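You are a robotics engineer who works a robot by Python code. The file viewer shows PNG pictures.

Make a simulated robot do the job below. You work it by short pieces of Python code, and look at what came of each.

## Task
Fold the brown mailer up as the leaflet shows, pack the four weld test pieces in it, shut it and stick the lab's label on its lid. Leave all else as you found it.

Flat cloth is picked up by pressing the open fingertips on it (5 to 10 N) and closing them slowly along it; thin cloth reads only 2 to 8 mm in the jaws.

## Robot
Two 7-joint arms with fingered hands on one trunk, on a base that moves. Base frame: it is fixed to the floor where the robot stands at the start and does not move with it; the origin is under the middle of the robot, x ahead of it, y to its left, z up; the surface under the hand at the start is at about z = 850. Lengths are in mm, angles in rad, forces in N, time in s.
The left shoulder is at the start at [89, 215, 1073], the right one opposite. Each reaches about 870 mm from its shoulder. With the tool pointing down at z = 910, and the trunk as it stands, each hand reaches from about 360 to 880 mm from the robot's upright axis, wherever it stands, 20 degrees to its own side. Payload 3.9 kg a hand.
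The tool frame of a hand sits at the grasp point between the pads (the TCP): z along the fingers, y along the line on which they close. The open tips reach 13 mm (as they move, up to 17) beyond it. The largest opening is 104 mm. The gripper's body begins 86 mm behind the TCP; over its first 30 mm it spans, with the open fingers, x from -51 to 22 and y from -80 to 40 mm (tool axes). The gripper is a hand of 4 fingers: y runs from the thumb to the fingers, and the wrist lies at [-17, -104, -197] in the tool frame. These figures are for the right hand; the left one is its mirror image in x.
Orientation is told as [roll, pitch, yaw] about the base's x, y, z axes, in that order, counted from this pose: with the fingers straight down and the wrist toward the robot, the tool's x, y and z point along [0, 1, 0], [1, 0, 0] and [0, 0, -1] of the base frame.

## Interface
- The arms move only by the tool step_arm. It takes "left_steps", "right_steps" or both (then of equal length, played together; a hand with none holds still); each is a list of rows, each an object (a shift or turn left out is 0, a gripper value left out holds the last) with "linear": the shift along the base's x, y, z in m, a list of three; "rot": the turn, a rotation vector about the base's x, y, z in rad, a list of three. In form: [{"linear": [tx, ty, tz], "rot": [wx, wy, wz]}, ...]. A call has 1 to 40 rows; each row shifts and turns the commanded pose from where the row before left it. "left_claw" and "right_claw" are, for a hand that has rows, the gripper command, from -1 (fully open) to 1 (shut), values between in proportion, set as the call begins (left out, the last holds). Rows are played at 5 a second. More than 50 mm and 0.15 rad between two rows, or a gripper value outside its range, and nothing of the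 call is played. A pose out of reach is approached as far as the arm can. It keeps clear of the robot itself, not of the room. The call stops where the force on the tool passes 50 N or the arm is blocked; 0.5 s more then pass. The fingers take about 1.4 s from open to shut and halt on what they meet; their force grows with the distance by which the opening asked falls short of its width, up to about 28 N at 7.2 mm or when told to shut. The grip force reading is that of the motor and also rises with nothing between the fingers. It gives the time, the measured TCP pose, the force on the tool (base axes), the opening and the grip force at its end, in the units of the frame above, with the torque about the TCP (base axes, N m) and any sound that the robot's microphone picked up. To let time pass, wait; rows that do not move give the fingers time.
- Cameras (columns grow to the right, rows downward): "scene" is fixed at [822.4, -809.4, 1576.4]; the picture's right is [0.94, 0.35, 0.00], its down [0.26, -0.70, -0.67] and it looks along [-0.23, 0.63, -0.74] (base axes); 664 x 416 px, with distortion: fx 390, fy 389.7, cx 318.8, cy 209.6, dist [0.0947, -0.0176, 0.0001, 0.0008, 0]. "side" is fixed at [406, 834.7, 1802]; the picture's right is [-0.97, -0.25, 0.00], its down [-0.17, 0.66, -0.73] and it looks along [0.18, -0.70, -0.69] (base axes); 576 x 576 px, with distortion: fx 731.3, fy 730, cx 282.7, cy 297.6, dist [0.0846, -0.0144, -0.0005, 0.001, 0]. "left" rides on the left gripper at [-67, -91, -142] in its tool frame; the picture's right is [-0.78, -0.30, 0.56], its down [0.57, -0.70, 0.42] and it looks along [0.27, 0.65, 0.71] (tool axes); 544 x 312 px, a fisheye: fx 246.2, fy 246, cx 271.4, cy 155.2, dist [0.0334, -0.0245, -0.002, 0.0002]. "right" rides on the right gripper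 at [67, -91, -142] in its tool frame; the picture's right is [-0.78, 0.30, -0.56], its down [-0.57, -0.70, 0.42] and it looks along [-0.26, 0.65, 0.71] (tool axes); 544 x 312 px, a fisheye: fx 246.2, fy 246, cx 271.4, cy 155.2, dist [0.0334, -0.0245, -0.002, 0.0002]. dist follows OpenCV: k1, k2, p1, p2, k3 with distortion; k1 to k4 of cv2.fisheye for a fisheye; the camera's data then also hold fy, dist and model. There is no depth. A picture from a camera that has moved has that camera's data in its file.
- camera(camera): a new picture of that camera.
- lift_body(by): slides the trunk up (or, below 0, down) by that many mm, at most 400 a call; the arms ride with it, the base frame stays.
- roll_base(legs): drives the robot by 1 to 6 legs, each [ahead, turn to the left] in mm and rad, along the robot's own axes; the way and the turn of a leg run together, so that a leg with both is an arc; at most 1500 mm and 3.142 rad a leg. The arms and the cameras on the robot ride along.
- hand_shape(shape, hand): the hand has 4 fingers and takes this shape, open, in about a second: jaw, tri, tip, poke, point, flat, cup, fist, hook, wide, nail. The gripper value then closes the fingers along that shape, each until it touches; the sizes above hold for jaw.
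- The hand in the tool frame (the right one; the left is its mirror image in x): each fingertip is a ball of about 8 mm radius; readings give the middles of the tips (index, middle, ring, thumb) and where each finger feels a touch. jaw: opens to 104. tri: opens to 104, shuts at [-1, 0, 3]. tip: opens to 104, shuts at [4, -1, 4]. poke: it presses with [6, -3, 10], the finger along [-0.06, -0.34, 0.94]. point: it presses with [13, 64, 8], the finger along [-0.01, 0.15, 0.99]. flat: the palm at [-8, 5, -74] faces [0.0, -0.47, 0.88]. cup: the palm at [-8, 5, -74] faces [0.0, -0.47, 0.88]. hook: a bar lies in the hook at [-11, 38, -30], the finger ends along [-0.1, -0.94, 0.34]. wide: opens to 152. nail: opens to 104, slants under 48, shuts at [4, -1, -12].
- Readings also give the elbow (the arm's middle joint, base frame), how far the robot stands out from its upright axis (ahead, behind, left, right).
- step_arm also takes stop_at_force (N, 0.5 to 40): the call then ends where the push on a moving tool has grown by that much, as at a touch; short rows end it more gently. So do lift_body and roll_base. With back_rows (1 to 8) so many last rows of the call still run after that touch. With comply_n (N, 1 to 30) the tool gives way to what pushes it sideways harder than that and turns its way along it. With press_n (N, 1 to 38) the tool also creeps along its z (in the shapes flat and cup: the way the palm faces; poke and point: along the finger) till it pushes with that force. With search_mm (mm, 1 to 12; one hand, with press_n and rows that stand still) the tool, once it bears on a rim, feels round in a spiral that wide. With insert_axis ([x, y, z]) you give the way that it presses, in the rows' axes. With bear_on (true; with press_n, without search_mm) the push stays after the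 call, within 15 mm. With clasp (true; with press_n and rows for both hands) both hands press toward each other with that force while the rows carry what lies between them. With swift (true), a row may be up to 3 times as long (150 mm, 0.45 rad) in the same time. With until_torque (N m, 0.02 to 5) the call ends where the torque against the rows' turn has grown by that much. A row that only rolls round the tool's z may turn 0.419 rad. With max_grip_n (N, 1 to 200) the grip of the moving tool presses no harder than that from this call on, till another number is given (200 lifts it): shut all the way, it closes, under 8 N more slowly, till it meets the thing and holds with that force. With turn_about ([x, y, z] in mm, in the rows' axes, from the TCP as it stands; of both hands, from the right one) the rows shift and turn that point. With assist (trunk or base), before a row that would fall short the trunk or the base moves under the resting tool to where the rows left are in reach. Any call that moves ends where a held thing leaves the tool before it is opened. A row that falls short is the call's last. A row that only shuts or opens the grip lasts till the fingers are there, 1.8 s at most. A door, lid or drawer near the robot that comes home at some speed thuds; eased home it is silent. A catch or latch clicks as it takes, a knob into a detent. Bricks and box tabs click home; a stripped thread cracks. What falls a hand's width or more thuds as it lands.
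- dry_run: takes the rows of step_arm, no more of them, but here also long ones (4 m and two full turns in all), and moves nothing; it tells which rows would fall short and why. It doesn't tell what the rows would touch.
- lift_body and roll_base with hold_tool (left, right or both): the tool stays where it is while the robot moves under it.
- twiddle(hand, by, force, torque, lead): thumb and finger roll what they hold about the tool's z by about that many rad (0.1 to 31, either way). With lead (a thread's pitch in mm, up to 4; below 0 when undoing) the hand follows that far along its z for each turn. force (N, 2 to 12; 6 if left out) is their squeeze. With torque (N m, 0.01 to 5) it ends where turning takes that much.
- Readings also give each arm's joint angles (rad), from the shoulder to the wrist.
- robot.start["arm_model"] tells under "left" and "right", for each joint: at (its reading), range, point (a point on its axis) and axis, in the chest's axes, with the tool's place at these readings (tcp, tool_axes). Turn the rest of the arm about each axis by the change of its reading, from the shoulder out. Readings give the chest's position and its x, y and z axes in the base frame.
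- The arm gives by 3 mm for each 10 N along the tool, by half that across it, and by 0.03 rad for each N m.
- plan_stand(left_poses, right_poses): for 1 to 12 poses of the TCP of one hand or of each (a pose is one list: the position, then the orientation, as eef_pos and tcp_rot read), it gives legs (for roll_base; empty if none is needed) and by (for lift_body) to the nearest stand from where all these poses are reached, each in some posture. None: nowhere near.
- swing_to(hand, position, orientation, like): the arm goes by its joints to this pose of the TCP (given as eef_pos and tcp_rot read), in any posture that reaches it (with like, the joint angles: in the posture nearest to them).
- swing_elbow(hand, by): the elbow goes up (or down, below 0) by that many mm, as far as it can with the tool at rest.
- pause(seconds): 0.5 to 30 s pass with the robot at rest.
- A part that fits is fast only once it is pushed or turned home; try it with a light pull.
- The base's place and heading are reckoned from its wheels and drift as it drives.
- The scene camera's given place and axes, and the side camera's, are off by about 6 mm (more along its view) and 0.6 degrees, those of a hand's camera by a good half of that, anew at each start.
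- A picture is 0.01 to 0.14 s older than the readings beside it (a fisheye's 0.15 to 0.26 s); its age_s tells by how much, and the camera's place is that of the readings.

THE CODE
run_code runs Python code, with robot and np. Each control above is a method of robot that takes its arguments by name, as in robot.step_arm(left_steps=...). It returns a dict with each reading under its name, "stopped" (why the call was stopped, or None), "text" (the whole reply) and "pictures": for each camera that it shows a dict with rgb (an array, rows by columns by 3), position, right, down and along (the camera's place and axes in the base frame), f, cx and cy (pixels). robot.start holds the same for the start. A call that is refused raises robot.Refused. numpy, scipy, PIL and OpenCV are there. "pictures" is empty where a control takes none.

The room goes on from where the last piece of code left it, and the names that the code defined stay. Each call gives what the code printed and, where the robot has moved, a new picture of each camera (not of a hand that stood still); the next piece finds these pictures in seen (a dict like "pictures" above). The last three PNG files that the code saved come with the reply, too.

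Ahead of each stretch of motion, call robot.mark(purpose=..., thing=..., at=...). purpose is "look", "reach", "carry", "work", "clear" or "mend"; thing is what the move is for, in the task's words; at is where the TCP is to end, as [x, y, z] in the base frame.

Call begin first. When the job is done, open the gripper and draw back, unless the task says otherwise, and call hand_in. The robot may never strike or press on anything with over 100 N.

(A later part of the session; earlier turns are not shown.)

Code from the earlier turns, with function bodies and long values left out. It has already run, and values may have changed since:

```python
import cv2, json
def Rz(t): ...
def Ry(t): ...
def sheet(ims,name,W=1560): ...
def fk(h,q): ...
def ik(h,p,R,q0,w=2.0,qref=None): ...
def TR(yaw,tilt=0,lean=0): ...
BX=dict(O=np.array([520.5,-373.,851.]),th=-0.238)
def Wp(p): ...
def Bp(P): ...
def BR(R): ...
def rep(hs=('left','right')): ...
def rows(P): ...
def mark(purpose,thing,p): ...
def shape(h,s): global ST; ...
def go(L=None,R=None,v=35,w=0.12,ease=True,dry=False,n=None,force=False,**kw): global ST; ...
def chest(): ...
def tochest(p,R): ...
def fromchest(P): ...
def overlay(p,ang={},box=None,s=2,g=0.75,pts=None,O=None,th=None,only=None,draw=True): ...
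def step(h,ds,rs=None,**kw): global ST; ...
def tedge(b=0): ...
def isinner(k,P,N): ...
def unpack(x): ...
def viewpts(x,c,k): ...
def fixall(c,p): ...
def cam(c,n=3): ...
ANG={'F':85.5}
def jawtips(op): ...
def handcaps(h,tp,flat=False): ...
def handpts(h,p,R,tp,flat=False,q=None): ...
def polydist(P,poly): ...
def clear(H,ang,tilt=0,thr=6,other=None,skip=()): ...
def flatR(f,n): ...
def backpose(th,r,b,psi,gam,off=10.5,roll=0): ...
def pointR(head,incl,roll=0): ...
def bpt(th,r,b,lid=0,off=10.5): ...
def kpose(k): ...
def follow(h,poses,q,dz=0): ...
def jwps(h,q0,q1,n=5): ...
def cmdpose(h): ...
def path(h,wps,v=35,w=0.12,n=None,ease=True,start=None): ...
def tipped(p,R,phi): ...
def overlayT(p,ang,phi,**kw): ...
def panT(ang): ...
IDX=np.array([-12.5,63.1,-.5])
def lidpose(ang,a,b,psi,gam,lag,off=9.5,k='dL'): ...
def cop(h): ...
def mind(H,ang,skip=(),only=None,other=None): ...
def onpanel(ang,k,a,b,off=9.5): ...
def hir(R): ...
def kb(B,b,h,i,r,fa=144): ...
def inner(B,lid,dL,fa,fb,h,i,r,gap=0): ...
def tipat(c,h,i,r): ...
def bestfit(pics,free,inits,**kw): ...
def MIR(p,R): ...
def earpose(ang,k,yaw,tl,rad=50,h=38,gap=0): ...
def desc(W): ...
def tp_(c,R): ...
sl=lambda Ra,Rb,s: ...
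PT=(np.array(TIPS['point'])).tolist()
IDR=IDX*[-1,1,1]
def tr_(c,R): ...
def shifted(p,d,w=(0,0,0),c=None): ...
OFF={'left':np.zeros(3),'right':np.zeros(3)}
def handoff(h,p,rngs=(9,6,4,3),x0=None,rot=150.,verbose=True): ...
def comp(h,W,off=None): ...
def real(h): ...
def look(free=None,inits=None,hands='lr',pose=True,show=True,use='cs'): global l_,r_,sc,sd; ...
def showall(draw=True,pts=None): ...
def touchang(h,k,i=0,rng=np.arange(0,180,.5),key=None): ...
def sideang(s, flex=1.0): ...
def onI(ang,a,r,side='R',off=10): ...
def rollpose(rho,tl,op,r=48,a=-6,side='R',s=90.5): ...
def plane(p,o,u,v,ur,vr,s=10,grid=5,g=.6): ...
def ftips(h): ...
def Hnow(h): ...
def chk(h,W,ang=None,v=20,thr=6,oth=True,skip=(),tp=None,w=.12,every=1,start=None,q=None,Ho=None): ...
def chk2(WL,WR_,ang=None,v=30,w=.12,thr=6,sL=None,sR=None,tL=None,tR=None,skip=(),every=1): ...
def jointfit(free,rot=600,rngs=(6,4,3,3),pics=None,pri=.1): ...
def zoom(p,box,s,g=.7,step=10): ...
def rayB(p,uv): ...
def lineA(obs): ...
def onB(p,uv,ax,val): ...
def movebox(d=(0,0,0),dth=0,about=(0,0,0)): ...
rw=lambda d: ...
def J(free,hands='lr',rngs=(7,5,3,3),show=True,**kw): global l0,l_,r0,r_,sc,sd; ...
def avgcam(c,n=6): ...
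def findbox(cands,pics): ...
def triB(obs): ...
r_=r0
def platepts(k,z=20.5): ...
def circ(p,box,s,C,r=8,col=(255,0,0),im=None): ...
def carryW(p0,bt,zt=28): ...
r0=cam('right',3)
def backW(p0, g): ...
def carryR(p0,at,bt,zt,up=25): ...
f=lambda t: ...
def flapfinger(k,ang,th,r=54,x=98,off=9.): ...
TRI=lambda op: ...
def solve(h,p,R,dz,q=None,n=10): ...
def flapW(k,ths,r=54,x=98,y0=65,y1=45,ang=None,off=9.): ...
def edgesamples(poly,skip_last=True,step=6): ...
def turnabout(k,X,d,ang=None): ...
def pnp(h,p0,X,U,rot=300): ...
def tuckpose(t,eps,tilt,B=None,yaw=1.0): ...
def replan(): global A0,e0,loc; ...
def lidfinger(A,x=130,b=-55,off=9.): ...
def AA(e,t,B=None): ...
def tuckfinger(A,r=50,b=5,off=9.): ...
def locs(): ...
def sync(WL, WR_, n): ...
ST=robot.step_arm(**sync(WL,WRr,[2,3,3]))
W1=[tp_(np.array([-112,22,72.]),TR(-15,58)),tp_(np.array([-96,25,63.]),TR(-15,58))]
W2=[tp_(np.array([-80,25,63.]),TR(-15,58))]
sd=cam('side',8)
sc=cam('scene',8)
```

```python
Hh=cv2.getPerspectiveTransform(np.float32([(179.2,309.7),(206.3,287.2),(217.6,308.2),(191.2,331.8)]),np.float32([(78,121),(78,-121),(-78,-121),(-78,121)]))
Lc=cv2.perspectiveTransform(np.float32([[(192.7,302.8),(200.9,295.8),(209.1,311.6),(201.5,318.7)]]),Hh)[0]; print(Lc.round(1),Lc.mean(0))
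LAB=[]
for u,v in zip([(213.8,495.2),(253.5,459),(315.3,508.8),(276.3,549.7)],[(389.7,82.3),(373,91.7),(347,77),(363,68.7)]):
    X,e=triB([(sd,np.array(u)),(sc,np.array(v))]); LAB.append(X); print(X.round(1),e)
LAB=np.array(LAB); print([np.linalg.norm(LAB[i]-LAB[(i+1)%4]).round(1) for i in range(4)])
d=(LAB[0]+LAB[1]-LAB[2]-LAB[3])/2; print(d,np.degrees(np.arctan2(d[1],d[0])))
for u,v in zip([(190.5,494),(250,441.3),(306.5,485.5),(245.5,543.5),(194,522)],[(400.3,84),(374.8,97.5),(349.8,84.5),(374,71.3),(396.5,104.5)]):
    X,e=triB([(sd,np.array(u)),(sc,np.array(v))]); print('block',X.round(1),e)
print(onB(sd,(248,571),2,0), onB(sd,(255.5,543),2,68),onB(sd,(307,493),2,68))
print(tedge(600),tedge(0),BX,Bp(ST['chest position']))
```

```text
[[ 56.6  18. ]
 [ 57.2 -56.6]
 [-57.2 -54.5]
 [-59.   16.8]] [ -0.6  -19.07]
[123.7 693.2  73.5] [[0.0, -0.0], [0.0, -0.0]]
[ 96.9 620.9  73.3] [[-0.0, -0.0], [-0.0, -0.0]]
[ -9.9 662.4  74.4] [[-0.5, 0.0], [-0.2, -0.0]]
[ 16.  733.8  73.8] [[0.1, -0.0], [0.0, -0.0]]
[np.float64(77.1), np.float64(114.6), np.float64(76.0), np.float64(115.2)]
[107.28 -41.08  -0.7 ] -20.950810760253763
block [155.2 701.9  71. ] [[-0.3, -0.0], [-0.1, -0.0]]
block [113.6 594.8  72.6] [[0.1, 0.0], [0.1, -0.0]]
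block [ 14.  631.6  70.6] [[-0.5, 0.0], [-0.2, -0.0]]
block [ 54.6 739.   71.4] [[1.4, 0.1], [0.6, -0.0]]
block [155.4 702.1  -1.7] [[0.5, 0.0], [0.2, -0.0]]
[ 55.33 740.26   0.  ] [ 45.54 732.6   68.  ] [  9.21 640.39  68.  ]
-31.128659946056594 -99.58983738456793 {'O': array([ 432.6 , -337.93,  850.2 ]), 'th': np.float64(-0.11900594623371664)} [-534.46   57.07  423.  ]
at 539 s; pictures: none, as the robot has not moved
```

```python
LABW=np.array([Wp(x) for x in LAB])
def labelframe(L):
    u=(L[0]+L[1]-L[2]-L[3])/2; u[2]=0; u/=np.linalg.norm(u); v=np.array([-u[1],u[0],0]); return (L[2]+L[3])/2,np.c_[u,v,[0,0,1]]
E,RL=labelframe(LAB); print(E,np.degrees(np.arctan2(RL[1,0],RL[0,0])))
def grasp(E,RL,dl,side,tilt=88,depth=13):
    R=RL@TR(dl,tilt); P=E+RL@np.array([depth,side,0]); return P-R@np.array([0,0,3.5]),R
def place(pitch=17,b=-19,zf=78.5):
    RLp=Ry(np.radians(pitch)); far=np.array([57.5,b,zf]); return far-RLp@np.array([115,0,0]),RLp
import time
sh=fromchest(fk('left',ST['left_joint angles'])[2])[1]; print('shoulder',sh)
for dz in (-120,-200,-280,-350):
  for dl,side in ((0,0),(15,-5),(30,-12),(45,-18)):
    g=grasp(E,RL,dl,side); pl1=grasp(*place(),dl,side)
    P=path('left',[(np.array([-170,150,60.]),TR(-5,75)),(g[0]-g[1][:,2]*90,g[1]),g],30,.12,start=(real('left')[0]+[-40,0,30],real('left')[1]))
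    F=follow('left',P,ST['left_joint angles'],dz); qg,eg,pg=F[-1]
    F2=follow('left',path('left',[(g[0]+[-50,0,70],g[1]),(pl1[0]+[-60,150,50],pl1[1]),pl1],30,.12,start=g),qg,dz); qp,ep,pp=F2[-1]
    print(dz,dl,'pick',round(eg,1),round(max(f[1] for f in F),1),qg.round(2),'d',np.linalg.norm(pg[5]-pg[1]).round(0),'| place',round(ep,1),round(max(f[1] for f in F2),1),qp.round(2),'d',np.linalg.norm(pp[5]-pp[1]).round(0))
```

```text
[  3.05 698.1   74.11] -20.950810760253763
shoulder [-424.47  265.94  424.95]
-120 0 pick 162.8 175.9 [-0.49  1.43 -0.32  1.33 -1.57 -1.26  2.95] d 502.0 | place 0.0 162.8 [-0.31 -0.07 -0.69  1.85 -2.2  -0.72  1.83] d 396.0
-120 15 pick 115.6 122.1 [-0.49  1.33 -0.22  1.32 -1.57 -1.22  2.95] d 504.0 | place 0.0 115.6 [-0.3  -0.25 -0.71  1.68 -2.31 -0.95  1.69] d 439.0
-120 30 pick 67.7 67.7 [-0.46  1.26 -0.2   1.29 -1.57 -1.23  2.95] d 509.0 | place 0.0 67.7 [ 0.02 -0.24 -0.79  1.42 -2.07 -1.41  1.43] d 489.0
-120 45 pick 20.8 20.8 [-0.4   1.18 -0.21  1.23 -1.57 -1.27  2.95] d 520.0 | place 0.0 20.8 [ 0.24 -0.35 -0.74  1.12 -2.05 -1.71  1.34] d 542.0
-200 0 pick 171.2 184.5 [ 1.44  2.   -2.52  1.57 -1.31 -1.43  2.95] d 454.0 | place 0.0 171.2 [-0.21 -0.08 -0.78  1.98 -1.9  -0.74  1.44] d 354.0
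-200 15 pick 127.3 133.2 [ 1.46  2.02 -2.52  1.61 -1.21 -1.41  2.95] d 446.0 | place 0.0 127.3 [-0.11 -0.2  -0.82  1.81 -2.   -1.02  1.33] d 401.0
-200 30 pick 84.4 84.4 [ 1.42  1.97 -2.52  1.62 -1.07 -1.49  2.95] d 446.0 | place 0.0 84.4 [-0.   -0.34 -0.78  1.58 -2.12 -1.28  1.26] d 456.0
-200 45 pick 10.8 21.1 [-0.6   1.23  0.09  1.4  -1.57 -1.14  2.95] d 487.0 | place 0.0 10.8 [ 0.31 -0.35 -0.76  1.3  -2.01 -1.65  1.12] d 510.0
-280 0 pick 164.0 182.5 [ 2.06  2.5  -2.52  1.71 -1.53 -0.81  2.95] d 420.0 | place 0.0 166.5 [-0.3  -0.35 -0.82  2.08 -1.87 -0.56  1.14] d 330.0
-280 15 pick 115.4 127.3 [ 2.    2.47 -2.52  1.69 -1.49 -0.89  2.95] d 424.0 | place 0.0 116.6 [-0.08 -0.35 -0.82  1.9  -1.95 -0.94  1.09] d 378.0
-280 30 pick 54.2 81.5 [-0.8   1.24  0.44  1.56 -1.58 -0.91  2.95] d 452.0 | place 163.0 163.0 [-1.1   2.52  1.1   2.46 -0.02 -1.55  1.93] d 276.0
-280 45 pick 4.1 57.2 [-0.77  1.23  0.4   1.53 -1.57 -0.97  2.95] d 460.0 | place 201.3 201.3 [-1.1   2.52  1.15  2.46  0.06 -1.62  1.8 ] d 280.0
-350 0 pick 0.0 123.9 [-0.1   1.02  0.6   0.98 -0.05  1.13  1.29] d 587.0 | place 68.7 94.7 [-1.1   2.52  1.18  2.46 -0.1  -1.49  2.08] d 272.0
-350 15 pick 100.0 114.3 [-0.79  1.14  0.7   1.67 -1.58 -0.57  2.95] d 429.0 | place 105.7 105.7 [-1.1   2.52  1.24  2.46  0.01 -1.56  1.94] d 278.0
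-350 30 pick 49.9 87.7 [-0.84  1.19  0.67  1.64 -1.58 -0.71  2.95] d 436.0 | place 144.9 144.9 [-1.1   2.52  1.28  2.46  0.08 -1.62  1.8 ] d 281.0
-350 45 pick 0.0 87.3 [-0.81  1.17  0.64  1.61 -1.62 -0.75  2.95] d 443.0 | place 183.9 183.9 [-1.1   2.52  1.29  2.46  0.11 -1.7   1.68] d 283.0
at 539 s; pictures: none, as the robot has not moved
```

```python
RNG=np.array(robot.start['arm_model']['left']['range'])
def gik(h,p,R,dz,n=30,seed=0):
    rs=np.random.RandomState(seed); pc,Rc=tochest(p,R); out=[]
    for i in range(n):
        q0=RNG[:,0]+(RNG[:,1]-RNG[:,0])*(.1+.8*rs.rand(7)); q0[0]=rs.uniform(-.5,1.2); q0[1]=rs.uniform(.2,1.4); q0[2]=rs.uniform(-1.5,1); q0[3]=1.3
        q,e=ik(h,pc-[0,0,dz],Rc,q0,w=.05)
        q,e=ik(h,pc-[0,0,dz],Rc,q,w=.3)
        if e<1: out.append((np.minimum(q-RNG[:,0],RNG[:,1]-q).min(),q,fromchest(fk(h,q)[2]+[0,0,dz])[3]))
    return out
for dz,dl,side in ((-60,45,-18),(-130,30,-12),(-130,40,-15),(-220,20,-8),(-330,0,0)):
    g=grasp(E,RL,dl,side); pl1=grasp(*place(),dl,side)
    for nm,P in (('pick',g),('place',pl1)):
        o=gik('left',*P,dz,n=24)
        for br in (-1,1):
            oo=sorted([x for x in o if np.sign(x[1][5])==br],key=lambda x:-x[0])[:2]
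            for m,q,el in oo: print(dz,dl,nm,br,round(m,2),q.round(2),el.round(0))
```

```text
-60 45 pick -1 0.12 [-0.23  0.65  0.44  0.98 -2.61 -1.04 -2.88] [-445.  456.  142.]
-60 45 pick -1 0.09 [ 0.78  1.24 -2.48  1.02 -0.36 -1.9  -2.8 ] [-269.  502.  294.]
-60 45 pick 1 0.92 [-0.23  0.56  0.26  1.23  0.72  0.97 -0.09] [-449.  431.  123.]
-60 45 pick 1 0.89 [-0.2   0.49  0.34  1.21  0.58  0.94 -0.02] [-443.  415.  113.]
-60 45 place -1 0.12 [ 0.37 -0.28 -0.89  0.92 -1.79 -1.89  1.48] [-343.  145.  114.]
-60 45 place -1 0.11 [ 0.34 -0.29 -0.86  0.92 -1.83 -1.87  1.48] [-348.  143.  113.]
-60 45 place 1 0.15 [ 0.32 -0.25 -0.99  1.32  1.25  1.86 -2.05] [-354.  153.  107.]
-60 45 place 1 0.12 [ 0.29 -0.28 -0.96  1.32  1.21  1.83 -2.04] [-362.  149.  106.]
-130 30 pick -1 0.36 [-0.35  0.95  0.29  1.01 -2.45 -1.08 -2.64] [-455.  512.  137.]
-130 30 pick -1 0.33 [-0.36  1.    0.21  0.99 -2.35 -1.11 -2.67] [-452.  518.  147.]
-130 30 pick 1 0.94 [-0.18  0.54  0.52  1.19  0.16  0.91  0.5 ] [-437.  430.   52.]
-130 30 pick 1 0.92 [-0.16  0.51  0.55  1.18  0.1   0.92  0.53] [-433.  425.   49.]
-130 30 place -1 0.33 [ 0.27 -0.07 -0.98  1.43 -1.74 -1.64  1.33] [-349.  204.   21.]
-130 30 place -1 0.28 [ 0.2  -0.12 -0.93  1.43 -1.83 -1.57  1.34] [-369.  197.   18.]
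-130 30 place 1 0.32 [ 0.2  -0.08 -1.03  1.82  1.33  1.58 -2.16] [-370.  207.   15.]
-130 30 place 1 0.24 [ 0.09 -0.16 -0.98  1.8   1.22  1.47 -2.13] [-403.  192.   14.]
-130 40 pick -1 0.16 [-0.37  0.78  0.44  1.17 -2.49 -0.92 -2.84] [-474.  485.  104.]
-130 40 pick -1 0.13 [ 0.92  1.49 -2.43  1.19 -0.65 -1.85 -2.82] [-292.  525.  288.]
-130 40 pick 1 0.88 [-0.24  0.48  0.48  1.39  0.42  0.77  0.15] [-459.  418.   46.]
-130 40 pick 1 0.86 [-0.3   0.56  0.4   1.42  0.59  0.79  0.05] [-469.  435.   58.]
-130 40 place -1 0.2 [ 0.38 -0.16 -0.97  1.25 -1.74 -1.8   1.27] [-330.  174.   36.]
-130 40 place -1 0.17 [ 0.28 -0.23 -0.87  1.25 -1.88 -1.71  1.3 ] [-357.  164.   31.]
-130 40 place 1 0.23 [ 0.3  -0.17 -1.01  1.64  1.27  1.74 -2.22] [-351.  177.   28.]
-130 40 place 1 0.15 [ 0.18 -0.25 -0.96  1.62  1.15  1.63 -2.18] [-385.  161.   26.]
-220 20 pick -1 0.52 [-0.51  1.24  0.25  1.06 -2.25 -1.12 -2.48] [-457.  547.  124.]
-220 20 pick -1 0.49 [-0.49  1.17  0.34  1.08 -2.37 -1.07 -2.44] [-462.  542.  110.]
-220 20 pick 1 0.96 [-0.08  0.56  0.77  1.19 -0.31  0.93  0.99] [-409.  438.  -31.]
-220 20 pick 1 0.96 [-0.07  0.56  0.78  1.18 -0.33  0.94  1.  ] [-407.  436.  -32.]
-220 20 place -1 0.43 [ 0.41  0.06 -1.03  1.76 -1.52 -1.58  1.14] [-305.  232.  -58.]
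-220 20 place -1 0.42 [ 0.42  0.07 -1.04  1.76 -1.52 -1.59  1.14] [-303.  232.  -57.]
-220 20 place 1 0.37 [ 0.4   0.1  -1.02  2.15  1.63  1.59 -2.35] [-303.  243.  -58.]
-220 20 place 1 0.25 [ 0.04 -0.15 -0.95  2.13  1.36  1.21 -2.32] [-415.  196.  -78.]
-330 0 pick -1 0.56 [ 0.11  0.84  1.19  1.14  2.3  -1.24 -1.32] [-360.  492.  -77.]
-330 0 pick -1 0.37 [-0.38  1.44  0.31  0.81 -2.49 -1.29 -1.92] [-414.  556.   63.]
-330 0 pick 1 0.86 [-0.24  1.13  0.39  1.02  0.31  1.15  1.1 ] [-415.  534.  -21.]
-330 0 pick 1 0.85 [-0.29  1.19  0.33  1.04  0.46  1.16  1.03] [-422.  541.   -5.]
-330 0 place -1 0.38 [ 0.33  0.01 -0.87  2.13 -1.31 -1.18  0.91] [-325.  224. -175.]
-330 0 place -1 0.38 [ 0.34  0.02 -0.88  2.13 -1.31 -1.19  0.91] [-322.  226. -174.]
-330 0 place 1 0.05 [ 1.06  0.61 -0.95  2.46  2.51  1.9  -2.11] [-149.  322.    4.]
-330 0 place 1 0.05 [ 2.47  0.54 -1.9   2.23 -2.5   1.96 -0.81] [-241.  204.  350.]
at 539 s; pictures: none, as the robot has not moved
```

```python
DL,SIDE,DZ=15,-6,-250
g=grasp(E,RL,DL,SIDE); pl1=grasp(*place(),DL,SIDE)
ANG.update(lid=180-ANG['B']+1.5,tuck=88.,F=90.)
c=real('left')[0]+real('left')[1]@IDX
W0=[tp_(c+[-25,5,3],TR(-15,58)),tp_(c+[-62,45,22],TR(-15,60))]
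q0=chk('left',W0,v=25,thr=20)
PRE=(np.array([-135,560,90.]),TR(-6,84))
o=sorted([x for x in gik('left',*PRE,0,n=30) if x[1][5]>0],key=lambda x:-x[0])
for m,q,el in o[:6]: print(round(m,2),q.round(2),el.round(0))
qs=min([x[1] for x in o if x[0]>.5],key=lambda q:np.linalg.norm(q-q0)); print('like',qs.round(2))
c0,A0c=chest()
def fkB(h,q,dz=0):
    P,Rr,pts=fk(h,q); return fromchest(np.array([P])+[0,0,dz])[0],BR(A0c@Rr),fromchest(pts+[0,0,dz])
for s in np.linspace(0,1,9):
    p,R,pts=fkB('left',q0+(qs-q0)*s); print(round(s,2),p.round(0),pts[5].round(0),clear(handpts('left',p,R,PT,q=pts),ANG,thr=60))
q=qs
for dz in (-60,-120,-190,DZ): q,e,pts=follow('left',[PRE],q,dz)[0]
print('lowered',q.round(2),e)
F=follow('left',path('left',[(g[0]-g[1][:,2]*60,g[1]),g],30,.12,start=PRE),q,DZ); qg=F[-1][0]; print('pick',qg.round(2),max(f[1] for f in F),F[-1][2][3])
Pc=path('left',[(g[0]+[-15,0,30],g[1]),(g[0]+[-60,-100,75],TR(-2,85)),(pl1[0]+[-30,200,55],TR(10,78)),(pl1[0]+[-3,0,25],pl1[1]),pl1],40,.12,start=g)
F=follow('left',Pc,qg,DZ)
for (p,R),(q,e,pts) in list(zip(Pc,F))[::3]+[(Pc[-1],F[-1])]: print(p.round(0),round(e,1),q.round(2),pts[3].round(0),clear(handpts('left',p,R,TRI(0),q=pts),ANG,thr=25))
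```

```text
ing/table': -7.9, 'middle1/table': -4.2, 'palm/base': 22.1, 'index1/base': -3.0, 'thumb1/base': 13.8, 'index/base': -9.3, 'middle/base': -9.9, 'thumb/base': 1.3, 'ring1/base': -2.6, 'ring/base': -6.3, 'middle1/base': -6.2, 'palm/F': -3.0, 'index1/F': -10.0, 'thumb1/F': 13.8, 'index/F': 11.8, 'middle/F': -7.0, 'thumb/F': 4.4, 'ring1/F': -10.2, 'ring/F': -7.3, 'middle1/F': -9.5, 'palm/lid': 24.7, 'index1/lid': 38.7, 'index/lid': 56.1, 'middle/lid': 59.4, 'ring1/lid': 28.7, 'ring/lid': 55.7, 'middle1/lid': 31.7, 'palm/tuck': 1.4, 'index1/tuck': -11.4, 'thumb1/tuck': 19.3, 'index/tuck': 7.6, 'middle/tuck': -6.1, 'thumb/tuck': 7.3, 'ring1/tuck': -10.3, 'ring/tuck': -8.5, 'middle1/tuck': -9.2, 'palm/eFL': 14.0, 'thumb1/eFL': 58.9, 'middle/eFL': 38.9, 'ring1/eFL': 18.2, 'ring/eFL': 19.9, 'middle1/eFL': 40.6, 'ring1/eBL': 57.4, 'ring/eBL': 58.9, 'palm/dL': 25.4, 'middle/dL': 42.6, 'ring1/dL': 20.6, 'ring/dL': 22.2, 'middle1/dL': 40.9, 'palm/SL': 15.9, 'middle/SL': 40.7, 'ring1/SL': 20.6, 'ring/SL': 22.1, 'middle1/SL': 43.0, 'palm/TL': 33.1, 'middle1/TL': 54.5, 'ring1/TL': 38.7, 'palm/IL': 12.1, 'index1/IL': 58.5, 'thumb1/IL': 57.6, 'middle/IL': 36.1, 'ring1/IL': 14.7, 'ring/IL': 16.8, 'middle1/IL': 36.7}
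0.38 [-16.  69. -64.] [-178.  152.   64.] {'palm/table': 6.6, 'cuff/table': 15.0, 'wrist/table': 50.0, 'index1/table': -10.5, 'thumb1/table': -15.0, 'index/table': -9.0, 'cam/table': 59.4, 'fore/table': 59.9, 'middle/table': -9.0, 'thumb/table': -9.5, 'ring1/table': -10.5, 'ring/table': -9.0, 'middle1/table': -10.5, 'palm/base': 4.6, 'cuff/base': 31.2, 'index1/base': -9.8, 'thumb1/base': -7.6, 'index/base': -0.6, 'middle/base': 4.5, 'thumb/base': 18.5, 'ring1/base': -10.2, 'ring/base': 1.8, 'middle1/base': -10.8, 'palm/F': -15.8, 'cuff/F': 20.1, 'wrist/F': 54.8, 'index1/F': 23.9, 'thumb1/F': -7.6, 'middle/F': 29.6, 'thumb/F': 26.8, 'ring1/F': 40.1, 'ring/F': 30.9, 'middle1/F': 36.3, 'index/B': 48.1, 'palm/lid': 35.6, 'cuff/lid': 37.3, 'index1/lid': 45.9, 'thumb1/lid': 57.2, 'ring1/lid': 45.1, 'middle1/lid': 46.0, 'palm/tuck': -15.3, 'cuff/tuck': 28.9, 'index1/tuck': 19.7, 'thumb1/tuck': -1.6, 'index/tuck': 58.6, 'middle/tuck': 29.1, 'thumb/tuck': 27.5, 'ring1/tuck': 36.3, 'ring/tuck': 34.6, 'middle1/tuck': 32.1, 'palm/eFL': -14.8, 'cuff/eFL': 20.1, 'wrist/eFL': 54.8, 'index1/eFL': 38.4, 'thumb1/eFL': 16.7, 'index/eFL': 57.7, 'middle/eFL': 24.0, 'thumb/eFL': 48.4, 'ring1/eFL': -2.2, 'ring/eFL': 9.5, 'middle1/eFL': 20.0, 'palm/eBL': 21.4, 'index1/eBL': 53.1, 'index/eBL': 58.2, 'middle/eBL': 36.5, 'ring1/eBL': 11.0, 'ring/eBL': 17.2, 'middle1/eBL': 30.9, 'palm/dL': -13.0, 'cuff/dL': 42.6, 'index1/dL': 29.1, 'thumb1/dL': 34.0, 'index/dL': 48.8, 'middle/dL': 20.4, 'thumb/dL': 45.5, 'ring1/dL': -11.2, 'ring/dL': 11.4, 'middle1/dL': 10.4, 'palm/SL': -15.3, 'cuff/SL': 18.7, 'wrist/SL': 53.2, 'index1/SL': 40.1, 'thumb1/SL': 18.5, 'index/SL': 58.1, 'middle/SL': 23.7, 'thumb/SL': 48.5, 'ring1/SL': -0.9, 'ring/SL': 7.6, 'middle1/SL': 21.4, 'palm/TL': 39.8, 'cuff/TL': 35.4, 'wrist/TL':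 57.3, 'ring1/TL': 48.4, 'middle1/TL': 54.4, 'palm/IL': -15.5, 'cuff/IL': 25.9, 'wrist/IL': 59.4, 'index1/IL': 32.6, 'thumb1/IL': 15.7, 'index/IL': 51.4, 'middle/IL': 18.3, 'thumb/IL': 42.7, 'ring1/IL': -8.4, 'ring/IL': 5.9, 'middle1/IL': 13.9}
0.5 [ 17. 110. -62.] [-133.  218.   62.] {'palm/table': 3.6, 'cuff/table': 3.5, 'wrist/table': 19.0, 'index1/table': -10.5, 'thumb1/table': -15.0, 'index/table': -9.0, 'cam/table': 29.7, 'cambr/table': 41.5, 'fore/table': 28.7, 'middle/table': -9.0, 'thumb/table': -9.5, 'ring1/table': -10.5, 'ring/table': -9.0, 'middle1/table': -10.5, 'palm/base': 7.4, 'cuff/base': 47.6, 'index1/base': -10.5, 'thumb1/base': -1.8, 'index/base': -3.4, 'cam/base': 47.7, 'middle/base': 5.0, 'thumb/base': 14.5, 'ring1/base': 16.1, 'ring/base': 17.6, 'middle1/base': -2.9, 'palm/F': 24.8, 'cuff/F': 41.9, 'thumb1/F': 17.4, 'cam/F': 40.5, 'cambr/F': 52.3, 'thumb/F': 53.3, 'index1/B': 35.0, 'index/B': 23.7, 'middle/B': 32.4, 'thumb/B': 46.6, 'ring1/B': 36.6, 'ring/B': 38.1, 'middle1/B': 30.9, 'palm/lid': 38.8, 'cuff/lid': 58.4, 'index1/lid': 45.7, 'thumb1/lid': 59.6, 'cam/lid': 59.0, 'middle1/lid': 54.7, 'palm/tuck': 33.7, 'cuff/tuck': 54.9, 'index1/tuck': 60.0, 'thumb1/tuck': 30.1, 'cam/tuck': 47.0, 'thumb/tuck': 57.5, 'palm/eFL': -10.3, 'cuff/eFL': 41.9, 'index1/eFL': -8.6, 'thumb1/eFL': 1.3, 'index/eFL': 31.4, 'cam/eFL': 40.5, 'cambr/eFL': 52.3, 'middle/eFL': 18.2, 'thumb/eFL': 18.3, 'ring1/eFL': 34.0, 'ring/eFL': 33.4, 'middle1/eFL': 13.7, 'palm/eBL': -0.2, 'index1/eBL': -8.1, 'thumb1/eBL': 21.4, 'index/eBL': 10.8, 'middle/eBL': 8.6, 'thumb/eBL': 21.6, 'ring1/eBL': 19.4, 'ring/eBL': 21.0, 'middle1/eBL': -0.0, 'palm/dL': -0.3, 'cuff/dL': 55.9, 'index1/dL': -8.1, 'thumb1/dL': 11.1, 'index/dL': 13.7, 'middle/dL': 22.2, 'thumb/dL': 22.8, 'ring1/dL': 33.9, 'ring/dL':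 37.7, 'middle1/dL': 12.8, 'palm/SL': -11.2, 'cuff/SL': 39.3, 'index1/SL': -10.2, 'thumb1/SL': -1.8, 'index/SL': 11.0, 'cam/SL': 39.5, 'cambr/SL': 50.3, 'middle/SL': 5.0, 'thumb/SL': 15.5, 'ring1/SL': 16.1, 'ring/SL': 17.6, 'middle1/SL': -2.9, 'palm/TL': 39.8, 'cuff/TL': 51.4, 'index1/TL': 47.2, 'thumb1/TL': 59.3, 'cam/TL': 58.7, 'middle1/TL': 53.1, 'palm/IL': -3.7, 'cuff/IL': 47.5, 'index1/IL': -11.2, 'thumb1/IL': 4.4, 'index/IL': 4.6, 'cam/IL': 45.8, 'cambr/IL': 58.4, 'middle/IL': 8.1, 'thumb/IL': 18.2, 'ring1/IL': 23.0, 'ring/IL': 24.5, 'middle1/IL': 3.9}
0.62 [ 38. 182. -42.] [-120.  311.   51.] {'palm/table': 4.7, 'cuff/table': 0.1, 'wrist/table': 2.7, 'index1/table': 5.7, 'thumb1/table': -15.0, 'index/table': -9.0, 'cam/table': 23.6, 'cambr/table': 36.3, 'fore/table': 12.4, 'middle/table': -9.0, 'thumb/table': -9.5, 'ring1/table': -9.5, 'ring/table': -9.0, 'middle1/table': -5.6, 'thumb/base': 40.6, 'index/base': 27.6, 'index1/base': 52.8, 'thumb1/base': 59.7, 'thumb/B': 52.8, 'index/B': 30.1, 'index1/B': 59.9, 'thumb/eFL': 58.6, 'thumb/eBL': 42.7, 'index/eBL': 30.5, 'index1/eBL': 52.9, 'index/dL': 58.1, 'thumb/dL': 56.5, 'thumb/SL': 40.6, 'index/SL': 27.5, 'index1/SL': 50.9, 'thumb1/SL': 59.7, 'thumb/IL': 48.1, 'index/IL': 36.7, 'index1/IL': 58.4}
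0.75 [ 33. 292.  -8.] [-148.  416.   32.] {'palm/table': 7.5, 'cuff/table': -3.5, 'wrist/table': 6.7, 'index1/table': 40.0, 'thumb1/table': -0.0, 'index/table': 32.9, 'cam/table': 33.7, 'cambr/table': 36.7, 'fore/table': 16.6, 'middle/table': 9.5, 'thumb/table': 5.5, 'ring1/table': 21.5, 'ring/table': 5.1, 'middle1/table': 27.8}
0.88 [-19. 428.  36.] [-223.  517.   15.] {'palm/table': 32.3, 'cuff/table': 40.7, 'thumb1/table': 26.3, 'middle/table': 40.6, 'thumb/table': 35.0, 'ring/table': 36.4}
1.0 [-135.  560.   90.] [-339.  598.    7.] {}
lowered [-0.72  0.3   0.73  2.02 -0.11  0.74  1.  ] 0.0010619647369009846
pick [-0.21  0.75  0.6   1.21  0.02  0.93  0.93] 0.0011369593795538193 [-434.06  480.15  -25.24]
[ 10. 688.  74.] 0.0 [-0.21  0.75  0.6   1.21  0.02  0.93  0.93] [-434.  480.  -25.] {'palm/table': 15.3, 'cuff/table': 8.2, 'cam/table': 22.1, 'thumb1/table': 20.7}
[-21. 674. 123.] 0.0 [-0.35  0.71  0.71  1.47 -0.01  0.77  1.  ] [-476.  478.  -24.] {}
[-53. 570. 151.] 0.0 [-0.5   0.46  0.73  2.01 -0.13  0.44  1.  ] [-537.  423.  -52.] {}
[-62. 470. 157.] 0.0 [-0.55  0.25  0.56  2.36 -0.3   0.2   0.92] [-560.  364.  -72.] {}
[-69. 364. 162.] 11.0 [-0.37 -0.27  0.49  2.46 -1.39  0.42  1.57] [-515.  214. -101.] {}
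[-72. 257. 164.] 42.2 [-0.46 -0.35 -0.1   2.46 -1.38  0.12  1.06] [-531.  175.  -85.] {}
[-73. 150. 164.] 0.5 [-0.41 -0.03 -0.62  2.46 -1.78 -0.58  1.19] [-529.  252. -102.] {}
[-59.  21. 154.] 0.0 [-0.24 -0.3  -0.83  2.09 -1.99 -0.78  1.12] [-487.  168.  -95.] {}
[-44. -26. 121.] 0.0 [-0.11 -0.33 -0.82  1.88 -1.98 -0.95  1.15] [-456.  157.  -94.] {'thumb/F': 14.6, 'thumb1/F': 10.5, 'thumb/lid': 18.9, 'thumb1/lid': 16.0, 'thumb/tuck': 18.9, 'thumb1/tuck': 16.0}
[-43. -26. 109.] 0.0 [-0.11 -0.3  -0.82  1.87 -1.99 -0.96  1.19] [-456.  163.  -97.] {'thumb/F': 3.0, 'thumb1/F': 1.1, 'thumb/lid': 7.5, 'thumb1/lid': 6.9, 'thumb/tuck': 7.5, 'thumb1/tuck': 6.9}
at 539 s; pictures: none, as the robot has not moved
```

```python
def grasp2(E,RL,dl,side,tilt=90,depth=13):
    R=RL@TR(dl,tilt)@Rz(np.pi); P=E+RL@np.array([depth,side,0]); return P-R@np.array([0,0,3.5]),R
def roll(yaw,tilt,r): return TR(yaw,tilt)@Rz(np.radians(r))
print(roll(0,90,90)[:,1],roll(0,90,-90)[:,1])
for DL in (0,10,20):
    g=grasp2(E,RL,DL,-4); pl1=grasp2(*place(22),DL,-4)
    W=W0+[(np.array([-150,200,110.]),roll(-10,68,60)),(np.array([-125,420,130.]),roll(-8,78,125)),(g[0]-g[1][:,2]*85+[0,-20,22],RL@roll(DL,88,180)),g]
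    P=path('left',W,35,.12,start=real('left')); F=follow('left',P,ST['left_joint angles'])
    print(DL,'pick',[round(f[1]) for f in F],F[-1][0].round(2),np.linalg.norm(F[-1][2][5]-F[-1][2][1]).round(0))
    Pc=path('left',[(g[0]+[-10,0,30],g[1]),(g[0]+[-20,-130,75],roll(DL-17,85,180)),(pl1[0]+[0,200,50],roll(DL-4,74,180)),(pl1[0]+[-3,0,25],pl1[1]),pl1],40,.12,start=g)
    F2=follow('left',Pc,F[-1][0]); print('   place',[round(f[1]) for f in F2],F2[-1][0].round(2),F2[-1][2][3].round(0),pl1[0].round(0),clear(handpts('left',*pl1,TRI(0),q=F2[-1][2]),ANG,thr=15))
```

```text
[ 0. -1.  0.] [0. 1. 0.]
0 pick [0, 0, 0, 0, 0, 0, 0, 0, 0, 0, 0, 0, 0, 0, 0, 0, 0, 0, 0, 0, 0, 0, 0, 0, 0, 0, 0, 0, 0, 0, 0, 0, 0, 0, 0, 0, 0, 0, 0, 0] [ 0.71  1.55 -1.87  0.8  -2.45 -0.95  1.13] 593.0
   place [0, 0, 0, 0, 0, 0, 0, 0, 0, 0, 0, 0, 0, 0, 0, 0, 0, 0, 0, 0, 0, 0, 0, 0, 0, 0] [ 0.9   0.49 -1.06  1.86 -2.65  1.69  1.44] [-174.  305.  278.] [-40. -23. 118.] {'middle/F': 12.1, 'middle1/F': 11.2}
10 pick [0, 0, 0, 0, 0, 0, 0, 0, 0, 0, 0, 0, 0, 0, 0, 0, 0, 0, 0, 0, 0, 0, 0, 0, 0, 0, 0, 0, 0, 0, 0, 0, 0, 0, 0, 0, 0, 0, 0, 0] [ 0.79  1.65 -1.93  1.01 -2.31 -0.74  1.08] 563.0
   place [0, 0, 0, 0, 0, 0, 0, 0, 0, 0, 0, 0, 0, 0, 0, 0, 0, 0, 0, 0, 0, 0, 0, 0, 0, 0] [ 1.17  0.44 -1.28  1.71 -2.44  1.7   1.72] [-141.  264.  337.] [-40. -24. 118.] {'middle/F': 10.8, 'middle1/F': 9.3, 'middle1/lid': 14.4, 'middle1/tuck': 14.4}
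20 pick [0, 0, 0, 0, 0, 0, 0, 0, 0, 0, 0, 0, 0, 0, 0, 0, 0, 0, 0, 0, 0, 0, 0, 0, 0, 0, 0, 0, 0, 0, 0, 0, 0, 0, 0, 0, 0, 0, 0, 0] [ 0.89  1.7  -2.03  1.16 -2.1  -0.57  0.96] 536.0
   place [0, 0, 0, 0, 0, 0, 0, 0, 0, 0, 0, 0, 0, 0, 0, 0, 0, 0, 0, 0, 0, 0, 0, 0, 0, 0] [ 1.51  0.34 -1.59  1.51 -2.08  1.58  1.98] [-129.  205.  418.] [-40. -24. 118.] {'middle/F': 8.5, 'middle1/F': 7.0, 'ring1/F': 9.9, 'ring/F': 11.4, 'middle/lid': 13.2, 'middle1/lid': 11.7, 'ring1/lid': 14.8, 'middle/tuck': 13.2, 'middle1/tuck': 11.7, 'ring1/tuck': 14.8}
at 539 s; pictures: none, as the robot has not moved
```

```python
def drypath(h,W,N=40,start=None):
    P=path(h,W,35,.12,N,ease=False); o=robot.dry_run(**{h+'_steps':rows(P)}); return [l for l in o['text'].split('\n') if 'fingertips' not in l]
for DL in (0,10,20):
    g=grasp2(E,RL,DL,-4); pl1=grasp2(*place(22),DL,-4)
    W=W0+[(np.array([-150,200,110.]),roll(-10,68,60)),(np.array([-125,420,130.]),roll(-8,78,125)),(g[0]-g[1][:,2]*85+[0,-20,22],RL@roll(DL,88,180)),g]
    Wc=[(g[0]+[-10,0,30],g[1]),(g[0]+[-20,-130,75],roll(DL-17,85,180)),(pl1[0]+[0,200,50],roll(DL-4,74,180)),(pl1[0]+[-3,0,25],pl1[1]),pl1]
    print(DL,drypath('left',W),drypath('left',W+Wc))
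    for nm,P in (('pick',g),('place',pl1)):
        o=gik('left',*P,0,n=20)
        for br in (-1,1):
            for m,q,el in sorted([x for x in o if np.sign(x[1][5])==br],key=lambda x:-x[0])[:2]: print('  ',nm,br,round(m,2),q.round(2),el.round(0))
```

```text
0 ['every row is in reach'] ['every row is in reach']
   pick -1 0.87 [-0.28  1.03  0.39  1.12  1.94 -0.95  1.9 ] [-431.  524.  286.]
   pick -1 0.42 [ 0.35  0.54  1.31  1.09  0.73 -1.59  1.73] [-302.  418.  210.]
   pick 1 0.9 [-0.24  1.38 -0.56  0.94  0.12  0.79 -2.01] [-407.  549.  353.]
   pick 1 0.89 [-0.25  1.36 -0.5   0.92  0.05  0.8  -1.98] [-410.  547.  347.]
   place -1 0.43 [ 1.36  0.59 -1.72  2.09  0.72 -1.46 -1.04] [-128.  290.  394.]
   place -1 0.42 [ 1.39  0.59 -1.75  2.09  0.74 -1.43 -1.01] [-127.  287.  403.]
   place 1 0.47 [ 1.21  0.56 -1.34  1.83 -2.39  1.53  1.68] [-136.  293.  360.]
   place 1 0.45 [ 1.18  0.56 -1.32  1.83 -2.42  1.54  1.66] [-138.  295.  352.]
10 ['every row is in reach'] ['every row is in reach']
   pick -1 0.75 [-0.4   0.98  0.41  1.35  1.78 -0.73  2.19] [-464.  519.  280.]
   pick -1 0.48 [ 0.4   0.39  1.39  1.29  0.59 -1.53  1.83] [-290.  377.  192.]
   pick 1 0.92 [-0.12  0.66  0.82  0.95 -1.69  1.08 -1.39] [-419.  462.  208.]
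   pick 1 0.78 [-0.37  1.52 -0.55  1.25  0.54  0.51 -2.22] [-417.  556.  392.]
   place -1 0.5 [ 1.49  0.48 -1.77  1.99  0.91 -1.5  -0.89] [-124.  247.  419.]
   place -1 0.38 [ 1.3   0.48 -1.64  1.97  0.79 -1.63 -0.99] [-131.  264.  370.]
   place 1 0.36 [ 1.26  0.45 -1.36  1.69 -2.36  1.65  1.78] [-134.  258.  361.]
   place 1 0.31 [ 1.18  0.44 -1.29  1.7  -2.43  1.69  1.73] [-140.  263.  340.]
20 ['every row is in reach'] ['every row is in reach']
   pick -1 0.58 [ 0.45  0.26  1.43  1.44  0.47 -1.43  1.94] [-281.  339.  183.]
   pick -1 0.53 [ 0.35  1.73 -1.34  1.2  -2.34 -0.47  1.08] [-354.  547.  449.]
   pick 1 0.94 [-0.21  0.61  0.76  1.13 -1.73  0.9  -1.15] [-446.  453.  200.]
   pick 1 0.69 [-0.46  1.02  0.18  1.15 -0.89  0.49 -1.3 ] [-474.  522.  287.]
   place -1 0.42 [ 1.52  0.37 -1.76  1.85  1.06 -1.58 -0.81] [-127.  214.  421.]
   place -1 0.29 [ 1.36  0.37 -1.64  1.84  0.92 -1.71 -0.89] [-132.  230.  375.]
   place 1 0.36 [ 1.42  0.35 -1.5   1.52 -2.17  1.65  1.94] [-130.  214.  396.]
   place 1 0.2 [ 1.19  0.33 -1.27  1.55 -2.43  1.81  1.8 ] [-143.  232.  335.]
at 539 s; pictures: scene, side
```

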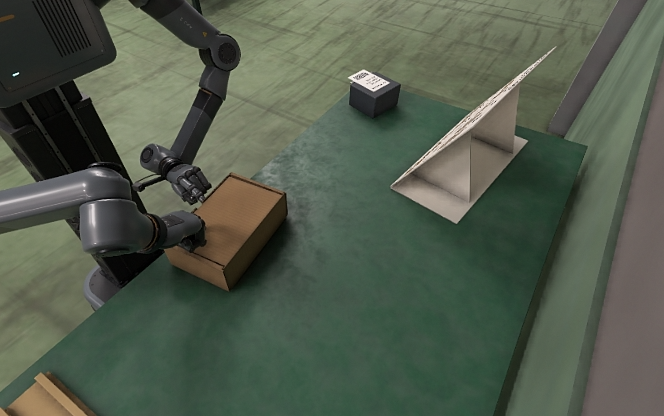

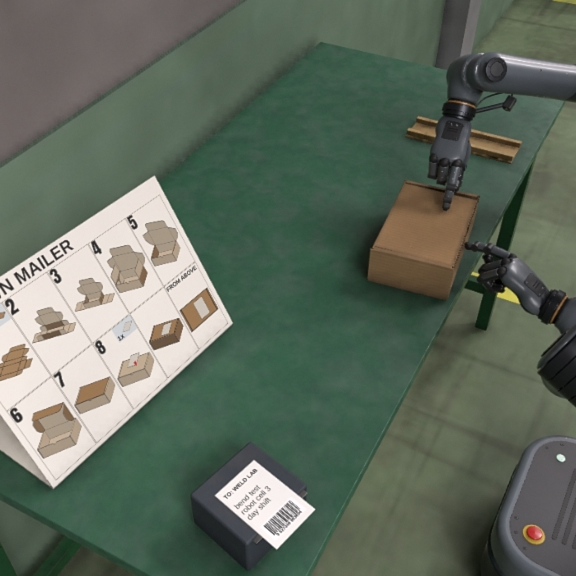

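```python
OFF['right']=np.array([3.5,9.7,-1.]); OFF['left']=np.array([4.,2.5,0.5])
c=real('left')[0]+real('left')[1]@IDX; cr=real('right')[0]+real('right')[1]@IDR
W0=[tp_(c+[-25,5,3],TR(-15,58)),tp_(c+[-62,45,22],TR(-15,60))]
WRr=[tr_(cr+[0,0,18],TR(88)),tr_(np.array([20,-85,128.]),TR(88))]
mark('clear','mailer',W0[-1][0])
go(L=comp('left',W0),R=comp('right',WRr),v=18)
shape('left','tri')
rep()
J(['B','lid','F'],rngs=(6,4,3,3),show=False)
sheet([zoom(sd,(355,165,495,310),5.5),zoom(sc,(150,160,300,300),5),overlay(r_,ANG,s=2,draw=False)],'a.png')
```

```text
t 541.8 stopped: None
left p [-174.45   85.22   28.  ] rpy [  0.23 -59.64 -15.01] F [-0.06 -0.31  0.1 ] open 99.0 grip 0.1 q [0.34, 0.82, -1.77, 1.78, -1.45, -1.63, 2.22] elb [-317.69  442.54  219.4 ]
   tips [[-146.0, 65.5, 77.2], [-140.7, 87.6, 73.8], [-216.8, 127.0, 49.1], [-200.7, 91.8, -21.8]]
right p [  27.21 -158.57  126.4 ] rpy [ 0.17  0.17 88.01] F [-0.16  0.48  0.9 ] open 95.8 grip 0.1 q [0.74, 0.67, -0.51, 1.51, 1.5, -1.52, -1.02] elb [-299.3  -343.84  278.6 ]
   tips [[16.2, -96.2, 126.1], [38.1, -166.3, 183.2], [57.3, -169.0, 187.9], [10.1, -127.3, 151.9]]
pose [ 0.65 -0.28] -0.13 {'B': 90.3, 'lid': 86.5, 'F': 91.2} L [-21.95  20.28   3.28] [-0.08 -0.01  0.  ] R [ 5.8   9.33 -4.55] [0.02 0.05 0.01] {'sc': 155, 'sd': 437, 'left': 165, 'right': 315}
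at 542 s; pictures: scene, right, left, side, a.png
```

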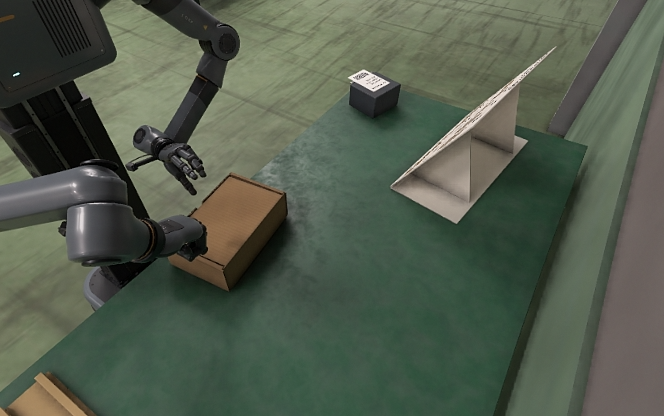

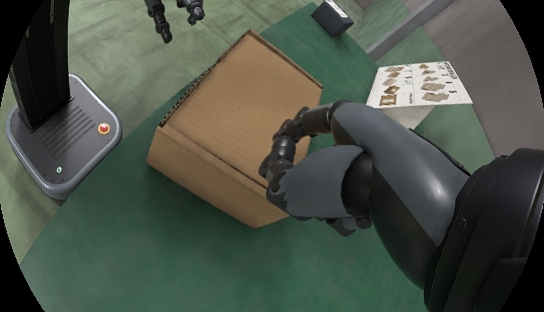

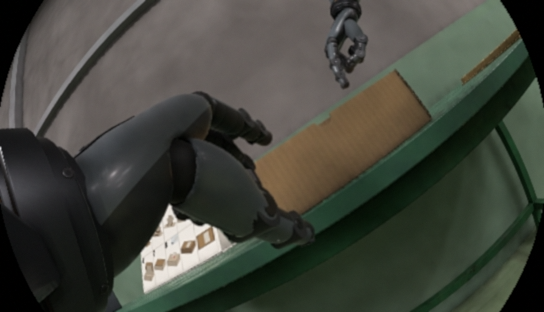

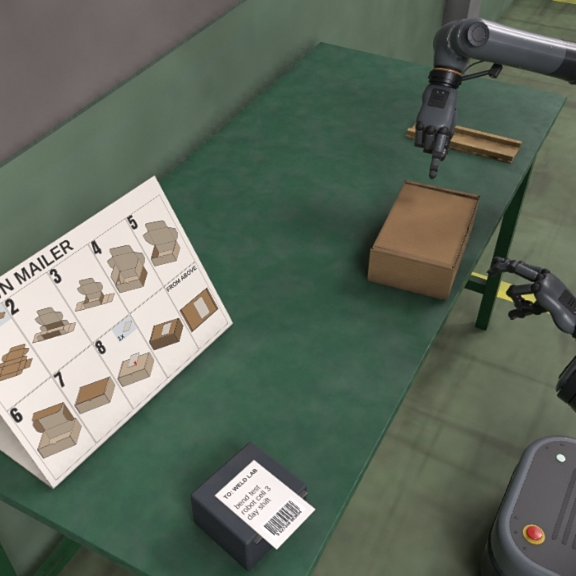

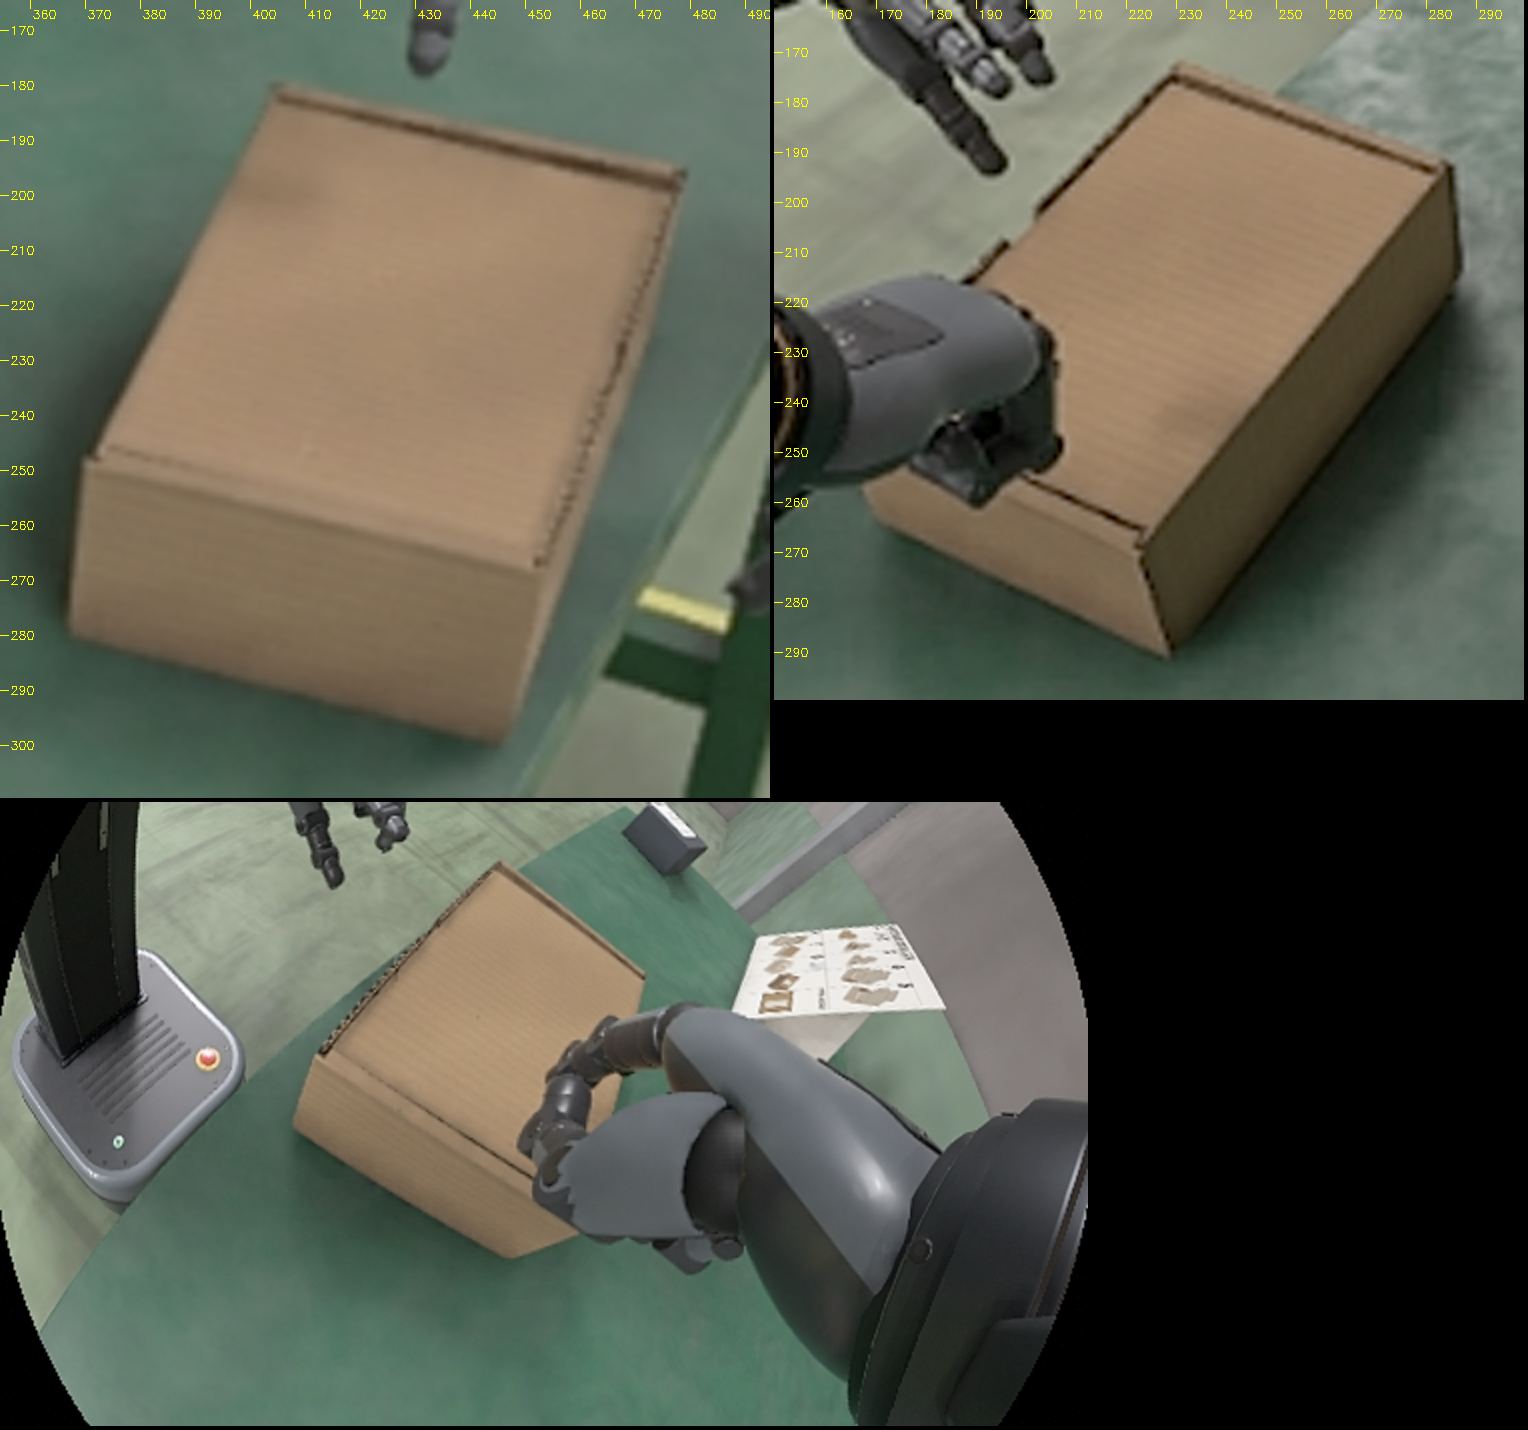

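```python
ANG.update(B=90.,lid=91.5,F=90.5); OFF['left']=np.array([3.,3,-1]); OFF['right']=np.array([3.5,9.7,-2.])
LAB=np.array([Bp(x) for x in LABW]); E,RL=labelframe(LAB)
DL=7; SIDE=-3
g=grasp2(E,RL,DL,SIDE)
W=[(np.array([-160,210,105.]),roll(-10,68,60)),(np.array([-135,430,130.]),roll(-8,78,125)),(g[0]-g[1][:,2]*105+[0,-25,25],RL@roll(DL,88,176)),(g[0]-g[1][:,2]*48+[0,0,3],g[1])]
q=chk('left',W,v=36,w=.13,thr=30,tp=TRI(50),every=2)
go(L=comp('left',W),v=36,w=.13,dry=True);
```

```text
0 [-172.   88.   27.] e 0.0 [ 0.35  0.82 -1.77  1.77 -1.44 -1.63  2.23] {}
2 [-171.   98.   38.] e 0.0 [ 0.38  0.89 -1.79  1.83 -1.47 -1.6   2.15] {}
4 [-169.  120.   59.] e 0.0 [ 0.45  1.05 -1.84  1.94 -1.53 -1.53  2.01] {}
6 [-167.  146.   78.] e 0.0 [ 0.52  1.22 -1.9   2.04 -1.6  -1.43  1.9 ] {}
8 [-164.  175.   93.] e 0.0 [ 0.6   1.4  -1.94  2.11 -1.68 -1.31  1.83] {}
10 [-160.  207.  104.] e 0.0 [ 0.67  1.58 -1.97  2.16 -1.8  -1.18  1.8 ] {}
12 [-157.  242.  112.] e 0.0 [ 0.72  1.76 -1.98  2.19 -1.91 -1.05  1.77] {}
14 [-152.  281.  119.] e 0.0 [ 0.75  1.93 -1.95  2.21 -2.05 -0.92  1.78] {}
16 [-148.  325.  124.] e 0.0 [ 0.76  2.07 -1.9   2.2  -2.21 -0.82  1.8 ] {}
18 [-142.  371.  128.] e 0.0 [ 0.75  2.16 -1.83  2.17 -2.36 -0.76  1.81] {}
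20 [-136.  421.  130.] e 0.0 [ 0.73  2.22 -1.79  2.11 -2.48 -0.72  1.78] {}
22 [-130.  480.  129.] e 0.0 [ 0.73  2.22 -1.79  1.99 -2.55 -0.73  1.68] {}
24 [-124.  554.  124.] e 0.0 [ 0.75  2.17 -1.84  1.78 -2.58 -0.78  1.55] {}
26 [-115.  625.  115.] e 0.0 [ 0.75  2.06 -1.91  1.53 -2.53 -0.85  1.36] {}
28 [-102.  678.  105.] e 0.0 [ 0.73  1.93 -1.95  1.3  -2.42 -0.9   1.15] {}
30 [-71. 699.  89.] e 0.0 [ 0.69  1.8  -1.95  1.13 -2.31 -0.89  1.01] {}
32 [-38. 703.  77.] e 0.0 [ 0.69  1.7  -1.93  1.02 -2.28 -0.87  1.01] {'middle/table': 20.3, 'middle1/table': 18.8}
32 ['every row is in reach']
at 542 s; pictures: scene, side
```

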